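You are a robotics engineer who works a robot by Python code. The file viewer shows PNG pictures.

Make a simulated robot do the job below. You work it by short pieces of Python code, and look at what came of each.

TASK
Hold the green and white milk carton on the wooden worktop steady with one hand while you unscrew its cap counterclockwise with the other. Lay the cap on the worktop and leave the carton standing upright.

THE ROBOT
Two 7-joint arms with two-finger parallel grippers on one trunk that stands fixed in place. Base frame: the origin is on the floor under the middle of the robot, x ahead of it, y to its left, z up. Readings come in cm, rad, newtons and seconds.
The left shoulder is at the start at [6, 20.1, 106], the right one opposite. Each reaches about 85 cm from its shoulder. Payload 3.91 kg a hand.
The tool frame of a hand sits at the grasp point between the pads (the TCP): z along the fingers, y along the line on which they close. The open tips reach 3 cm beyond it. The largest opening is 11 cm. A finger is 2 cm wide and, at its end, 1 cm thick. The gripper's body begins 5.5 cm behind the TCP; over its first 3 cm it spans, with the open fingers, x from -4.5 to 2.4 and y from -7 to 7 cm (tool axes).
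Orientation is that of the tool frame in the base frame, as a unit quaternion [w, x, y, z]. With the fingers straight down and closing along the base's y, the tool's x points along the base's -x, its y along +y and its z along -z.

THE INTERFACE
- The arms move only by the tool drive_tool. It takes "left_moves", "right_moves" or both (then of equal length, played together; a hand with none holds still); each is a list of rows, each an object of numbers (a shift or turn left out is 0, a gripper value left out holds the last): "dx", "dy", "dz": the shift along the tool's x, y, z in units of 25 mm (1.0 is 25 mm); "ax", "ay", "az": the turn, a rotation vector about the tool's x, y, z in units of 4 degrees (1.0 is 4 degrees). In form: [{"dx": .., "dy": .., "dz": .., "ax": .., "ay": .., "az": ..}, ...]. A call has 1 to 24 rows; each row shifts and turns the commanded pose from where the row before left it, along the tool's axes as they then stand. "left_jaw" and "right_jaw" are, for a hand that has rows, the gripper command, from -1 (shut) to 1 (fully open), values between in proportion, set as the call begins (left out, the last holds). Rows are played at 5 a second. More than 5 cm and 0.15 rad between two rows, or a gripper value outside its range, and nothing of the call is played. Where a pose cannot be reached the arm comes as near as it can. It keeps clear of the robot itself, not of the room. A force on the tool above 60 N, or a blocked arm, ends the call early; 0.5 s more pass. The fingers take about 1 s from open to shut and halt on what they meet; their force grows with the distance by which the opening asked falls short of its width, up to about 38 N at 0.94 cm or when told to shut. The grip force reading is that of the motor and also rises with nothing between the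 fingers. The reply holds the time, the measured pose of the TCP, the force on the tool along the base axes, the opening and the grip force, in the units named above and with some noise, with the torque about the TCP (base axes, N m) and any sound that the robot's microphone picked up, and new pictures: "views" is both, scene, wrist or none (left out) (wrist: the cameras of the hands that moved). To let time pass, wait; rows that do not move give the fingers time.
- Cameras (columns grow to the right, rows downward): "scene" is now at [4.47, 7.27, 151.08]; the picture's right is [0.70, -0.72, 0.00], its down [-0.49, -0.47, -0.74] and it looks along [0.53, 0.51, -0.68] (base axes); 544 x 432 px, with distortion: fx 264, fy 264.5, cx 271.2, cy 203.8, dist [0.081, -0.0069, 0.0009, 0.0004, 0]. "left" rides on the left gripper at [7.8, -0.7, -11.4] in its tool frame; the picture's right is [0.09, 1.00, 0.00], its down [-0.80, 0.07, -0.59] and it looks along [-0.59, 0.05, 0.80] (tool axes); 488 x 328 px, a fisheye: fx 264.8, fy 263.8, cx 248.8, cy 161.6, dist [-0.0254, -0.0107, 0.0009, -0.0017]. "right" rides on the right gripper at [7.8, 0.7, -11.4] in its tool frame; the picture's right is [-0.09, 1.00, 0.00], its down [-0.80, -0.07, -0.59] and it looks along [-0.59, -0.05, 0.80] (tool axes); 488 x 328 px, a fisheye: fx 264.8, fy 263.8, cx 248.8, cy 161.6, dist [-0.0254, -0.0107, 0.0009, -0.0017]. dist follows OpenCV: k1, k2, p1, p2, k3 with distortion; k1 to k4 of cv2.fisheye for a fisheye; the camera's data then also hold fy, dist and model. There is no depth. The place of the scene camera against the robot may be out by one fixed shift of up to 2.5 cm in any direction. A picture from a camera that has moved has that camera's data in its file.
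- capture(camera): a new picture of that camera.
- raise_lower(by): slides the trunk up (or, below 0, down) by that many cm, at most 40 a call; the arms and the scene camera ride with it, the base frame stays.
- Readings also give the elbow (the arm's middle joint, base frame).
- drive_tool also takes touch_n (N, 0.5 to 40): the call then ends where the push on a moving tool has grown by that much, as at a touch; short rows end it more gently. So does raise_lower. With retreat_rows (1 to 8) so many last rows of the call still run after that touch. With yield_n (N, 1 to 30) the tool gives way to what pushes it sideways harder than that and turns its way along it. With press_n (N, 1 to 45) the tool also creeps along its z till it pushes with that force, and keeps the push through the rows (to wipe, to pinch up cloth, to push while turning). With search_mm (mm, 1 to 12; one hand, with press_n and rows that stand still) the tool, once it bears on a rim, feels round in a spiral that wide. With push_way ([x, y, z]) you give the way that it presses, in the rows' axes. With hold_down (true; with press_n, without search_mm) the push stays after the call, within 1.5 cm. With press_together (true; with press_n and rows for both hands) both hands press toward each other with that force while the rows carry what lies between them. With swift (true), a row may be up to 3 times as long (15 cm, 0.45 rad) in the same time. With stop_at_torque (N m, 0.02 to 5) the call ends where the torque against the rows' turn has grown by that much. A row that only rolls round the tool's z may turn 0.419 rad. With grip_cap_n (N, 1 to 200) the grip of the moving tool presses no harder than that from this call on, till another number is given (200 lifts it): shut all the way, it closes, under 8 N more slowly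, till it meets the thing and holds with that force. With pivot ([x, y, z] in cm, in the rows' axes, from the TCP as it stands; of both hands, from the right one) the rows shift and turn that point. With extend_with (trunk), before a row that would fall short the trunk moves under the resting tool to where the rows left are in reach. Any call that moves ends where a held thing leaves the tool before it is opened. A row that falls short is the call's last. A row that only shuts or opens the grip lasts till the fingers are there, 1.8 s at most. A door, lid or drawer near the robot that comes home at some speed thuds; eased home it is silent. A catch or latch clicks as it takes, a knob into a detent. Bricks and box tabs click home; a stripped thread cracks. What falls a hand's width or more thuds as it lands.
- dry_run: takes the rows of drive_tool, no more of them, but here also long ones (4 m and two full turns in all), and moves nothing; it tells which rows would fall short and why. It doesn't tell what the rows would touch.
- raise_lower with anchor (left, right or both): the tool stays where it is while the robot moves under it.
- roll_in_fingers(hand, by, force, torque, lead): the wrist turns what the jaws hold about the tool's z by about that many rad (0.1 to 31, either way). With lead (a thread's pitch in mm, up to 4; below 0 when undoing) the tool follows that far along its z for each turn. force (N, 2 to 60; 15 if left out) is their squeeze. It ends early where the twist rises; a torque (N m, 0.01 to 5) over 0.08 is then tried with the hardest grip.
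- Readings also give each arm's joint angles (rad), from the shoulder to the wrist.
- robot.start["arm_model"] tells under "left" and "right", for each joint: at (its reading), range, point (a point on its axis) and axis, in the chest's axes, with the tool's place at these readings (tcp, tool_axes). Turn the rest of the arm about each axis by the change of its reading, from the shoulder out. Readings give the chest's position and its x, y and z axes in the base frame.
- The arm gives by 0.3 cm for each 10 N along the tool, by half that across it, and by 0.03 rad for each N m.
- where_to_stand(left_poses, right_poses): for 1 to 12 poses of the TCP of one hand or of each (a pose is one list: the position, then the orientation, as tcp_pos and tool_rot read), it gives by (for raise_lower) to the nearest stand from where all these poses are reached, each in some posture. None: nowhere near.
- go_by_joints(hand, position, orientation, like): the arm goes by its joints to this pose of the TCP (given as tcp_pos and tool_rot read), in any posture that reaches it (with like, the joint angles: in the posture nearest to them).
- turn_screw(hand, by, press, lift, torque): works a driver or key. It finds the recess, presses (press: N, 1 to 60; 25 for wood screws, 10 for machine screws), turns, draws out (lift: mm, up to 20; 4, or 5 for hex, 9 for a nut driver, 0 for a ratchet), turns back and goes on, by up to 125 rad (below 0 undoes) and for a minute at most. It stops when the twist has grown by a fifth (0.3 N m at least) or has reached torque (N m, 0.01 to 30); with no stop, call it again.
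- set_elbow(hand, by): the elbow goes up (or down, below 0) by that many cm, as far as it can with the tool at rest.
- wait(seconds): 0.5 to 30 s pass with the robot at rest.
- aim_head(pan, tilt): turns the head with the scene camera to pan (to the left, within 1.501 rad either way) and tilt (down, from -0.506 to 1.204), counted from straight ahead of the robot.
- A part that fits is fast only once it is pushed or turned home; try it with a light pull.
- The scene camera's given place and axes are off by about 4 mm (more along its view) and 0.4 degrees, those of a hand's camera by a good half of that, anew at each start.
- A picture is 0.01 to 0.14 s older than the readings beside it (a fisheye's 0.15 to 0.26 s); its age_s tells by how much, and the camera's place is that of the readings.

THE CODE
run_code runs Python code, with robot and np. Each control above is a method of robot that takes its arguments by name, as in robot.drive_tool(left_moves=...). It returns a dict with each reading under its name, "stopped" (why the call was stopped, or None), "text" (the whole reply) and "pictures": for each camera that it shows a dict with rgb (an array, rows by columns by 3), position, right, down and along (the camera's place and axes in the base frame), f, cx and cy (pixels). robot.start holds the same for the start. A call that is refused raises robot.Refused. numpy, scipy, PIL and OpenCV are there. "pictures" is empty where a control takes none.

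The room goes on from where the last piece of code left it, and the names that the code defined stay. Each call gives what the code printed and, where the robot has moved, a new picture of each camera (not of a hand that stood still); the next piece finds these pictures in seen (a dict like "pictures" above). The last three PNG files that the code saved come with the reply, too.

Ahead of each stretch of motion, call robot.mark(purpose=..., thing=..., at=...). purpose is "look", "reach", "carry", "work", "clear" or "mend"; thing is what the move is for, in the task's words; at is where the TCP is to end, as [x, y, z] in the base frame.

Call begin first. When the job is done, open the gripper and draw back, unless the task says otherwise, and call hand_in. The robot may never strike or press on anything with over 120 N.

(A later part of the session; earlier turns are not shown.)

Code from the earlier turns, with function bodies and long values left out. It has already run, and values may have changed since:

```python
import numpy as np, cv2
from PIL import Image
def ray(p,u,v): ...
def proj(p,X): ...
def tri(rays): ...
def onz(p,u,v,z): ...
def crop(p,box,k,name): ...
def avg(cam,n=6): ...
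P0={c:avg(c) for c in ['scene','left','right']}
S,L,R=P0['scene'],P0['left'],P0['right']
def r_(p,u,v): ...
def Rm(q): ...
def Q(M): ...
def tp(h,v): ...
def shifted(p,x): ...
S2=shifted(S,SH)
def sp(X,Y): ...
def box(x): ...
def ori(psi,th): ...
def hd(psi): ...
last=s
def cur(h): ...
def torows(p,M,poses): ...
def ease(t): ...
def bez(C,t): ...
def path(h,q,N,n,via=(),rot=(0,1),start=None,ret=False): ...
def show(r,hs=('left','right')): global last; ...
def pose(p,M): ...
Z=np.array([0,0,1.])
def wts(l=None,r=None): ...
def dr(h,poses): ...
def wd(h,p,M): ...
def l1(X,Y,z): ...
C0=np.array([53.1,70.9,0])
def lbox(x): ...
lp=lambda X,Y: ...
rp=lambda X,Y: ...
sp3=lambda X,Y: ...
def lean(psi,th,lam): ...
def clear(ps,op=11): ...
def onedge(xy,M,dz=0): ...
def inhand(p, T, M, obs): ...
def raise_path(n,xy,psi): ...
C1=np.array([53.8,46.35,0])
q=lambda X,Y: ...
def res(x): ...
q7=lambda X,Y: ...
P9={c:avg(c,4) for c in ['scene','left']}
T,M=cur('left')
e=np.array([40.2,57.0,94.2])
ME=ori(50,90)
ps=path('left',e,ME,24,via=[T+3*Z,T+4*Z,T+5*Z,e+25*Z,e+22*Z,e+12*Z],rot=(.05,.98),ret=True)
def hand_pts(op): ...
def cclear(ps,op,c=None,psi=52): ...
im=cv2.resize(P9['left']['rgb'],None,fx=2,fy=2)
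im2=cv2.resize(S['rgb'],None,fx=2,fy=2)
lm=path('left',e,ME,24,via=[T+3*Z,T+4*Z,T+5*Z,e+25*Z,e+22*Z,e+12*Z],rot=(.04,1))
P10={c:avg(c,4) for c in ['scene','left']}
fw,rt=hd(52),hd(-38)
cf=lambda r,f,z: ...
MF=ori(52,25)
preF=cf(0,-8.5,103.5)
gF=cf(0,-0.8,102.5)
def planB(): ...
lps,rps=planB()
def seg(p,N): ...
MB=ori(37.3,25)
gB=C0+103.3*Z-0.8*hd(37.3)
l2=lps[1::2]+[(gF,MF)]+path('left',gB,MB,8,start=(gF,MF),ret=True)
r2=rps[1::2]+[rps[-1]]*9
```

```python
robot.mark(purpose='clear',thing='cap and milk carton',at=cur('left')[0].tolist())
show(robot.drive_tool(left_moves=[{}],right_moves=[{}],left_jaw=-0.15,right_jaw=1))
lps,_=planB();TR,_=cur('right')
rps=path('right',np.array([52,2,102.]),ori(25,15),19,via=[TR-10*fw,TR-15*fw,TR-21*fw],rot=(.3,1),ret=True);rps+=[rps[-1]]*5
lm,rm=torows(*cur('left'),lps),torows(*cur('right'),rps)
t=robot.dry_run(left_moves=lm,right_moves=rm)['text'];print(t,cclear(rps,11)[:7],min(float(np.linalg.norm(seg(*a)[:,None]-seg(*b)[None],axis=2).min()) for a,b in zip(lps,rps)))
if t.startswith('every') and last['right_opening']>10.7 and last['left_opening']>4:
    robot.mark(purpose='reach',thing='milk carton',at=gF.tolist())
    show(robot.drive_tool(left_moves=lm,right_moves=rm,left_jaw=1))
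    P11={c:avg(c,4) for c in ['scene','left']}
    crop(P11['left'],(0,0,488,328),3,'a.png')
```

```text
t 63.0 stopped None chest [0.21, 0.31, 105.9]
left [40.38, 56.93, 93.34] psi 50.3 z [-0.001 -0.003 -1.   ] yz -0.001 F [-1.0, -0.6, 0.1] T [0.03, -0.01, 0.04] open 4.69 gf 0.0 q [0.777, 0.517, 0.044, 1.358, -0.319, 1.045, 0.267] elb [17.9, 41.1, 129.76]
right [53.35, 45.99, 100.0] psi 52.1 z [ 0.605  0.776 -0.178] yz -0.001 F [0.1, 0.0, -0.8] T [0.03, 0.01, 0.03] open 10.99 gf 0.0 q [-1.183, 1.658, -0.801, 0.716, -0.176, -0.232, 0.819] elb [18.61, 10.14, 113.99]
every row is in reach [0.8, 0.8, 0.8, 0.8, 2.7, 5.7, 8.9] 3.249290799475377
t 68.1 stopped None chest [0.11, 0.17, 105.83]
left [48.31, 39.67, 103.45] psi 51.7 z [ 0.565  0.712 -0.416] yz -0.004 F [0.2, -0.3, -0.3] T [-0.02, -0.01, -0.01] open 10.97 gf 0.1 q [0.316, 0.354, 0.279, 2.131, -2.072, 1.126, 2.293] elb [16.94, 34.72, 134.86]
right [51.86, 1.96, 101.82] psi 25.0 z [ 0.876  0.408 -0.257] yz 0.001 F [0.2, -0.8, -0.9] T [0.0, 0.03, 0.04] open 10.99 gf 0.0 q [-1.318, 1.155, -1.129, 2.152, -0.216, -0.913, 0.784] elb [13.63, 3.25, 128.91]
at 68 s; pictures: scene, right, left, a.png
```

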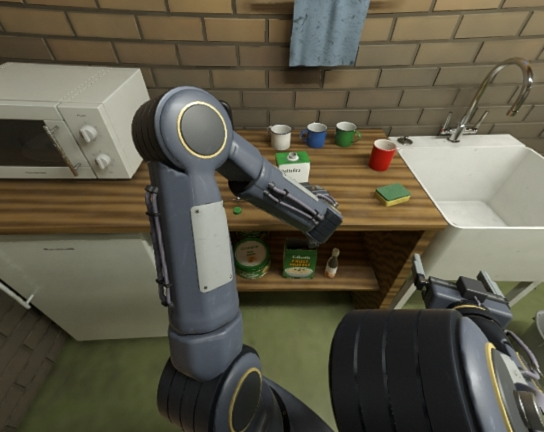

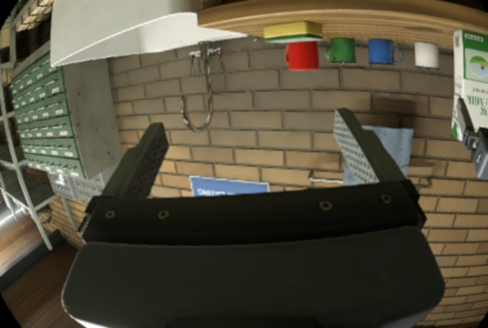

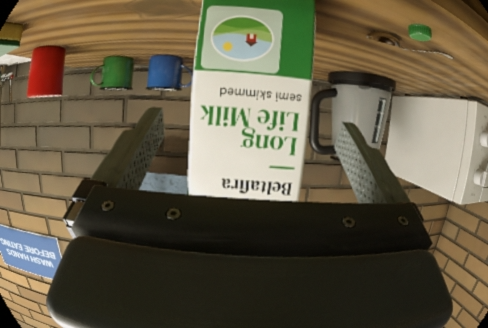

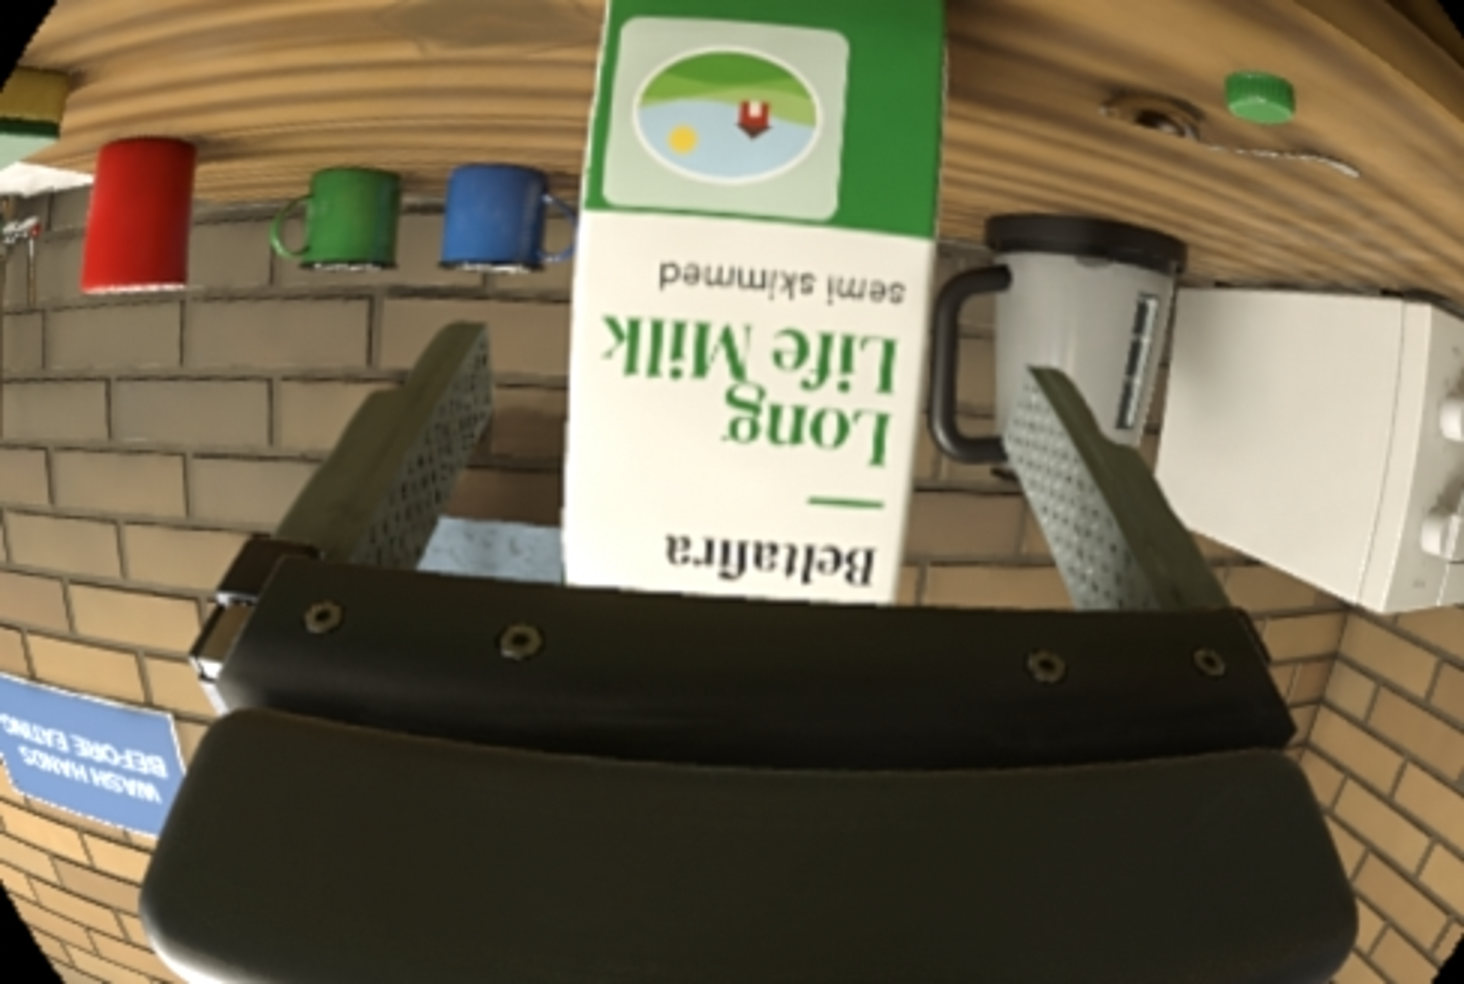

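```python
robot.mark(purpose='reach',thing='milk carton',at=gF.tolist())
show(robot.drive_tool(left_moves=path('left',gF,MF,8,start=(preF,MF)),grip_cap_n=200),['left'])
if not last['stopped'] and np.linalg.norm(last['left_wrist_force'])<3 and abs((cur('left')[0]-gF)@rt)<.45:
    show(robot.drive_tool(left_moves=[{}],left_jaw=-1),['left'])
    Lg=robot.capture(camera='left')['pictures']['left'];G1=cur('left')
    if last['left_grasp_force']>30:
        robot.mark(purpose='carry',thing='milk carton',at=(C0+102.5*Z-0.8*hd(50)).tolist())
        show(robot.drive_tool(left_moves=path('left',gF+1.0*Z,MF,4,start=(gF,MF))),['left'])
        Lh=avg('left',2)
        Image.fromarray(np.hstack([Lg['rgb'],Lh['rgb']])).resize((1464,492)).save('a.png')
```

```text
t 70.1 stopped None chest [0.12, 0.18, 105.83]
left [53.09, 45.72, 102.49] psi 51.7 z [ 0.565  0.712 -0.416] yz -0.004 F [-0.1, -0.8, -0.5] T [0.02, 0.02, -0.02] open 10.97 gf 0.1 q [0.407, 0.445, 0.216, 1.92, -2.152, 0.967, 2.225] elb [19.37, 35.99, 132.68]
t 71.4 stopped None chest [0.13, 0.18, 105.83]
left [53.14, 45.76, 102.45] psi 51.9 z [ 0.562  0.714 -0.418] yz -0.003 F [0.6, 0.9, 1.0] T [0.02, -0.07, -0.01] open 8.99 gf 37.7 q [0.407, 0.447, 0.216, 1.916, -2.15, 0.965, 2.224] elb [19.37, 35.99, 132.68]
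t 72.8 stopped None chest [0.22, 0.17, 105.78]
left [53.06, 45.63, 103.37] psi 51.8 z [ 0.561  0.712 -0.422] yz -0.002 F [1.0, 1.1, -8.8] T [-0.08, 0.06, -0.01] open 8.99 gf 37.6 q [0.4, 0.421, 0.22, 1.915, -2.117, 0.953, 2.189] elb [18.59, 35.78, 132.99]
at 73 s; pictures: scene, left, a.png
```

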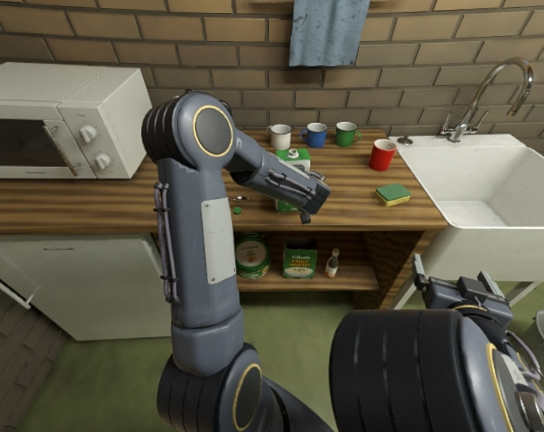

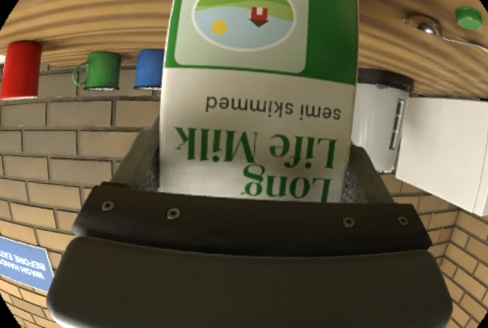

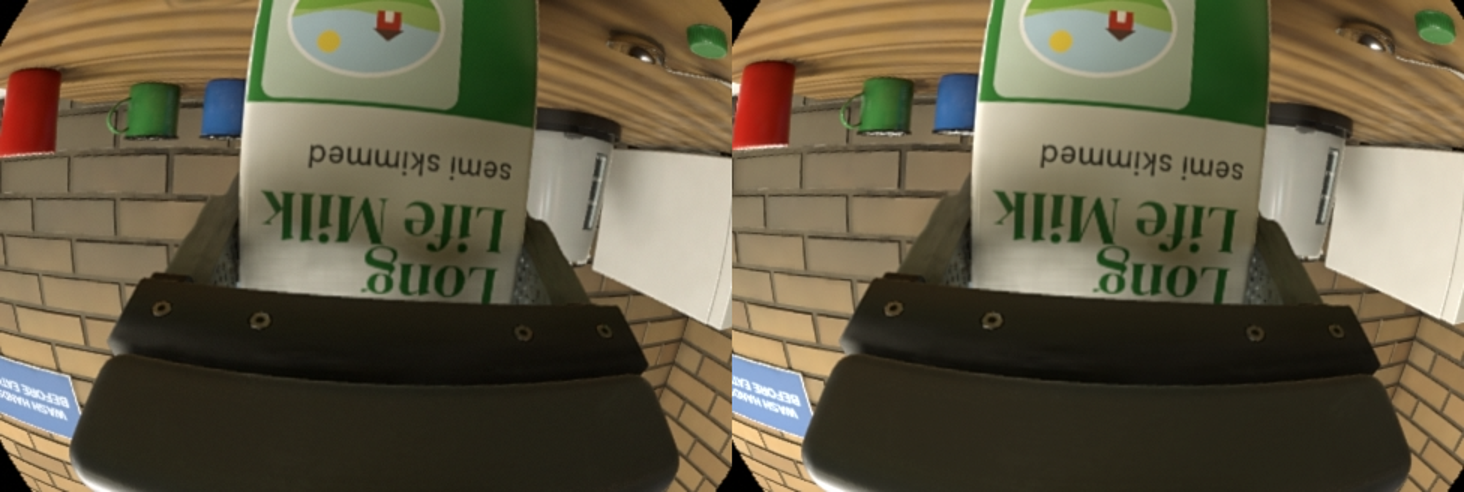

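```python
MB=ori(49,25);gB=C0+102.9*Z-0.9*hd(49);p=gF+1.0*Z
X=np.array([1.,0,0])
ps=path('left',gB,MB,24,via=[p+1.5*Z+2*X+np.array([0,3,0]),(p+gB)/2+1.5*Z+4.5*X,gB+2*Z+1.5*X-np.array([0,2,0])],start=(p,MF),ret=True)
lm=torows(p,MF,ps);t=robot.dry_run(left_moves=lm)['text'];print(t,np.array([a for a,_ in ps[3::4]]))
if t.startswith('every'):
    robot.mark(purpose='carry',thing='milk carton',at=(gB-0.45*Z).tolist())
    show(robot.drive_tool(left_moves=lm),['left'])
    if not last['stopped'] and last['left_wrist_force'][2]<-5:
        show(robot.drive_tool(left_moves=torows(gB,MB,[(gB-0.15*i*Z,MB) for i in range(1,8)]),touch_n=5),['left'])
    print(last['text'][-300:])
```

```text
every row is in reach [[ 54.123  47.35  104.017]
 [ 55.24   51.928 104.527]
 [ 55.478  58.093 104.639]
 [ 54.669  64.206 104.374]
 [ 53.311  68.693 103.663]
 [ 52.51   70.221 102.9  ]]
t 78.6 stopped None chest [0.34, 0.29, 105.97]
left [52.56, 70.22, 102.96] psi 49.0 z [ 0.596  0.685 -0.418] yz -0.002 F [-0.2, -0.5, -9.1] T [-0.08, 0.02, -0.02] open 8.99 gf 37.6 q [0.846, 0.541, 0.15, 1.4, -2.365, 0.307, 2.115] elb [17.36, 42.14, 128.68]
t 80.5 stopped stopped in row 7 (left hand): the force on the tool changed by as much as was asked; the commanded pose now lies on the row's line, as far along as the tool got chest [0.32, 0.27, 105.97]
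left [52.33, 70.27, 102.35] psi 49.0 z [ 0.597  0.684 -0.419] yz -0.004 F [0.4, 1.1, -5.4] T [-0.04, -0.01, -0.03] open 8.99 gf 37.7 q [0.871, 0.552, 0.178, 1.407, -2.403, 0.323, 2.142] elb [17.26, 42.58, 128.61]
 position: [0.32, 0.27, 105.97]
chest axes: [[1.0, 0.0, -0.0019], [0.0, 1.0, -0.0023], [0.0019, 0.0023, 1.0]]
head pan, tilt: [0.77, 0.742]
stopped in row 7 (left hand): the force on the tool changed by as much as was asked; the commanded pose now lies on the row's line, as far along as the tool got
at 81 s; pictures: scene, left
```

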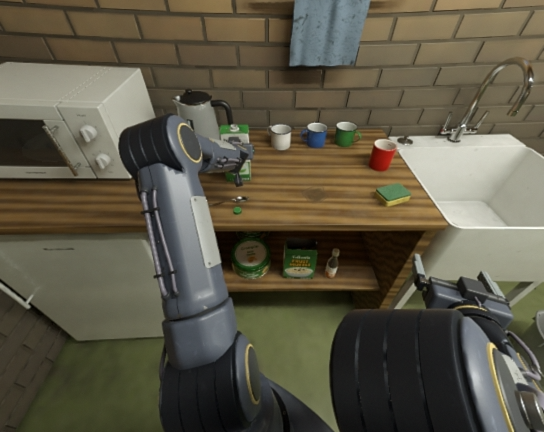

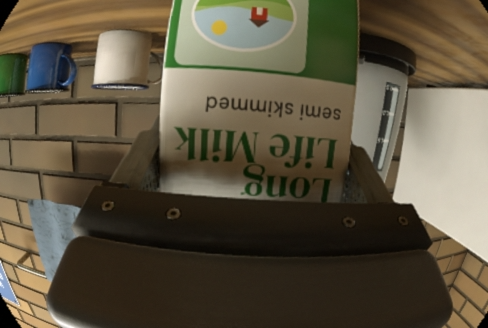

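```python
T,M=cur('left');e=T-17*M[:,2]+2*Z
lm=path('left',e,M,14,via=[T-11*M[:,2]]);t=robot.dry_run(left_moves=lm)['text'];print(t)
robot.mark(purpose='clear',thing='milk carton',at=e.tolist())
show(robot.drive_tool(left_moves=[{}],left_jaw=1),['left'])
if t.startswith('every') and last['left_opening']>10.7:
    show(robot.drive_tool(left_moves=lm))
PF={c:avg(c,5) for c in ['scene','left','right']}
a=np.hstack([P0['scene']['rgb'][80:240,160:430],PF['scene']['rgb'][80:240,160:430]])
Image.fromarray(a).resize((1620,480),Image.BICUBIC).save('a.png');crop(PF['scene'],(195,105,285,225),9,'b.png')
Image.fromarray(PF['left']['rgb'][::-1,::-1]).resize((1220,820),Image.BICUBIC).save('c.png')
```

```text
every row is in reach
t 81.9 stopped None chest [0.24, 0.18, 105.91]
left [52.33, 70.16, 102.36] psi 49.0 z [ 0.596  0.684 -0.42 ] yz -0.003 F [-0.1, -0.2, -0.5] T [0.02, 0.03, -0.01] open 11.0 gf 0.0 q [0.869, 0.555, 0.176, 1.403, -2.402, 0.321, 2.138] elb [17.35, 42.98, 128.15]
t 85.2 stopped None chest [0.2, 0.14, 105.91]
left [42.1, 58.75, 111.45] psi 49.1 z [ 0.595  0.686 -0.419] yz -0.003 F [0.6, -0.9, 0.3] T [-0.01, 0.04, 0.02] open 11.0 gf 0.0 q [0.876, 0.033, 0.239, 1.937, -2.248, 0.367, 2.094] elb [6.88, 32.57, 137.6]
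right [51.86, 1.96, 101.82] psi 24.9 z [ 0.877  0.406 -0.257] yz -0.001 F [0.0, -0.4, -0.1] T [0.04, -0.02, 0.01] open 10.99 gf 0.0 q [-1.316, 1.155, -1.129, 2.15, -0.216, -0.913, 0.784] elb [13.83, 3.08, 129.0]
at 85 s; pictures: scene, left, a.png, b.png, c.png
```

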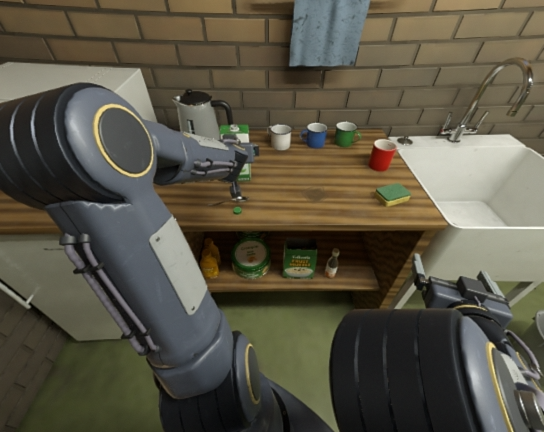

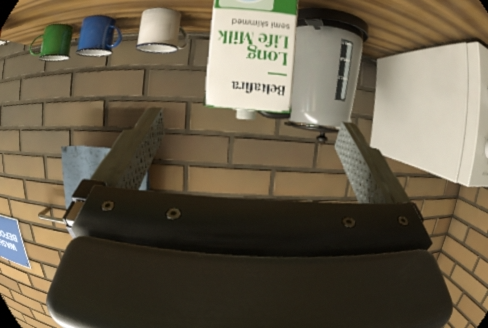

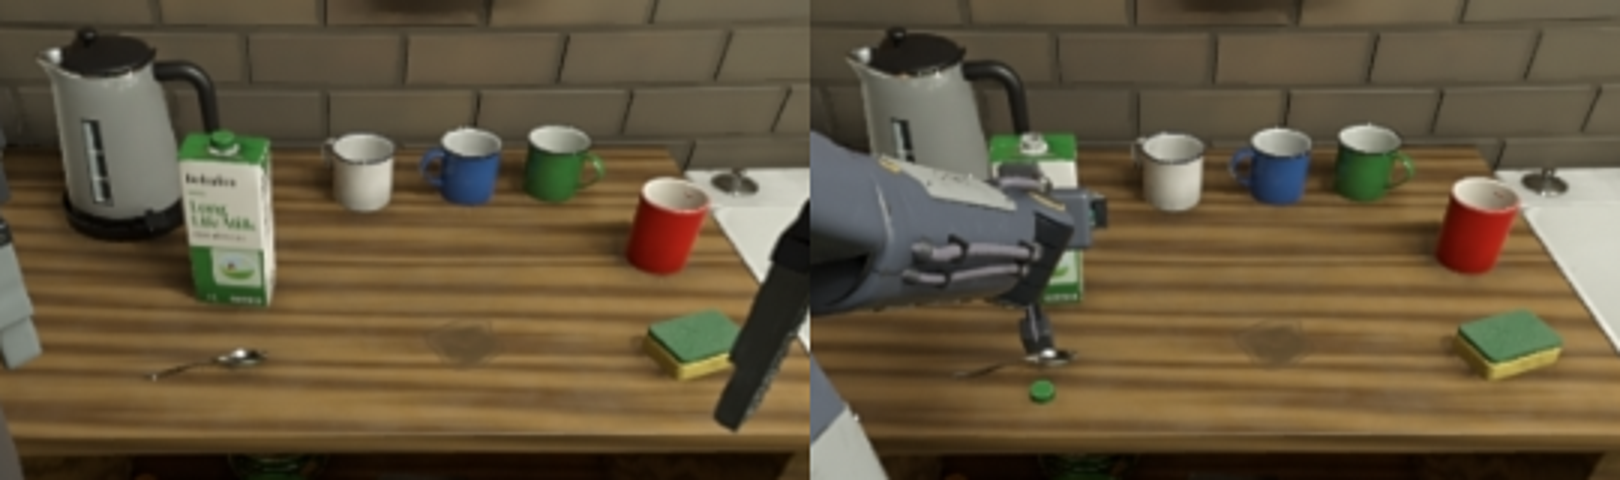

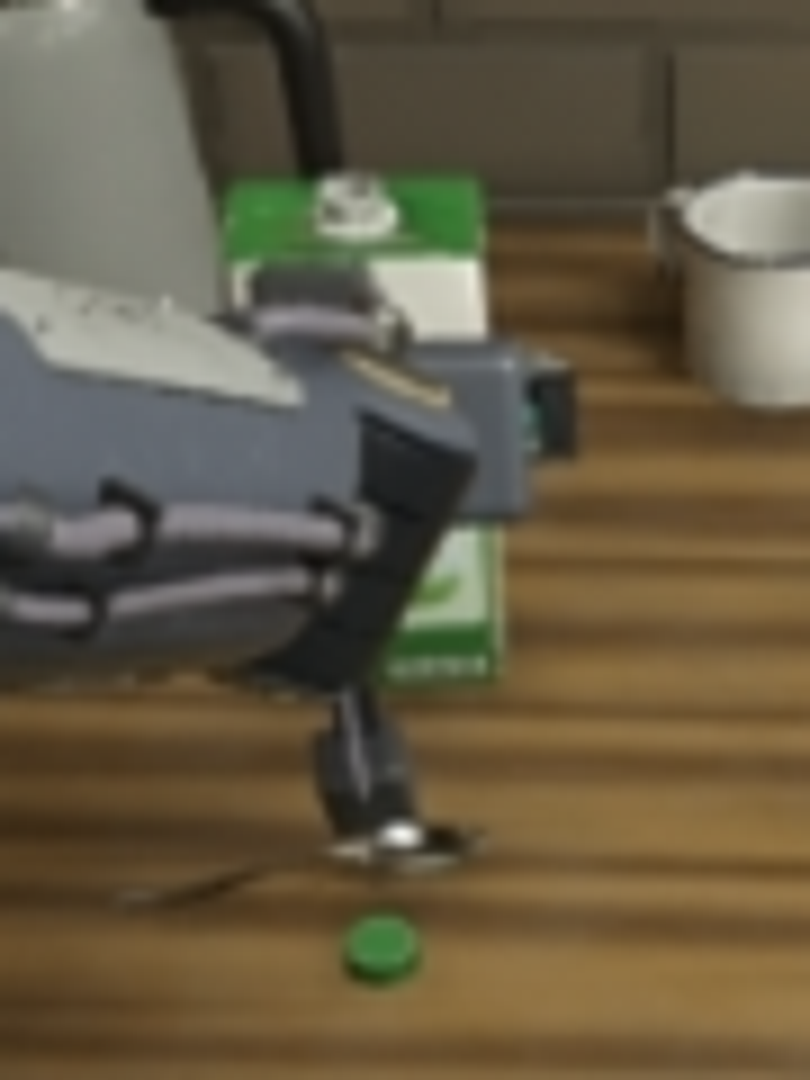

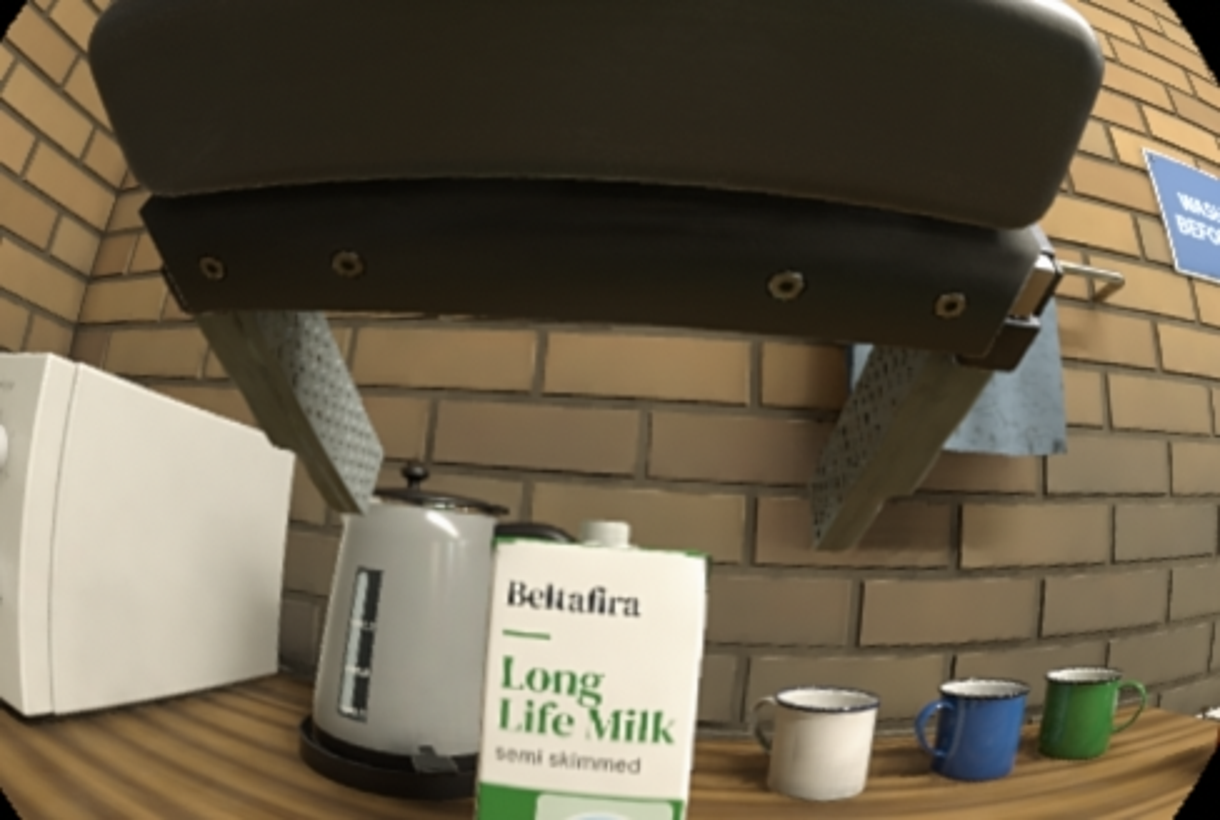

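Request:
hand_in()

```text
Handed in.
```

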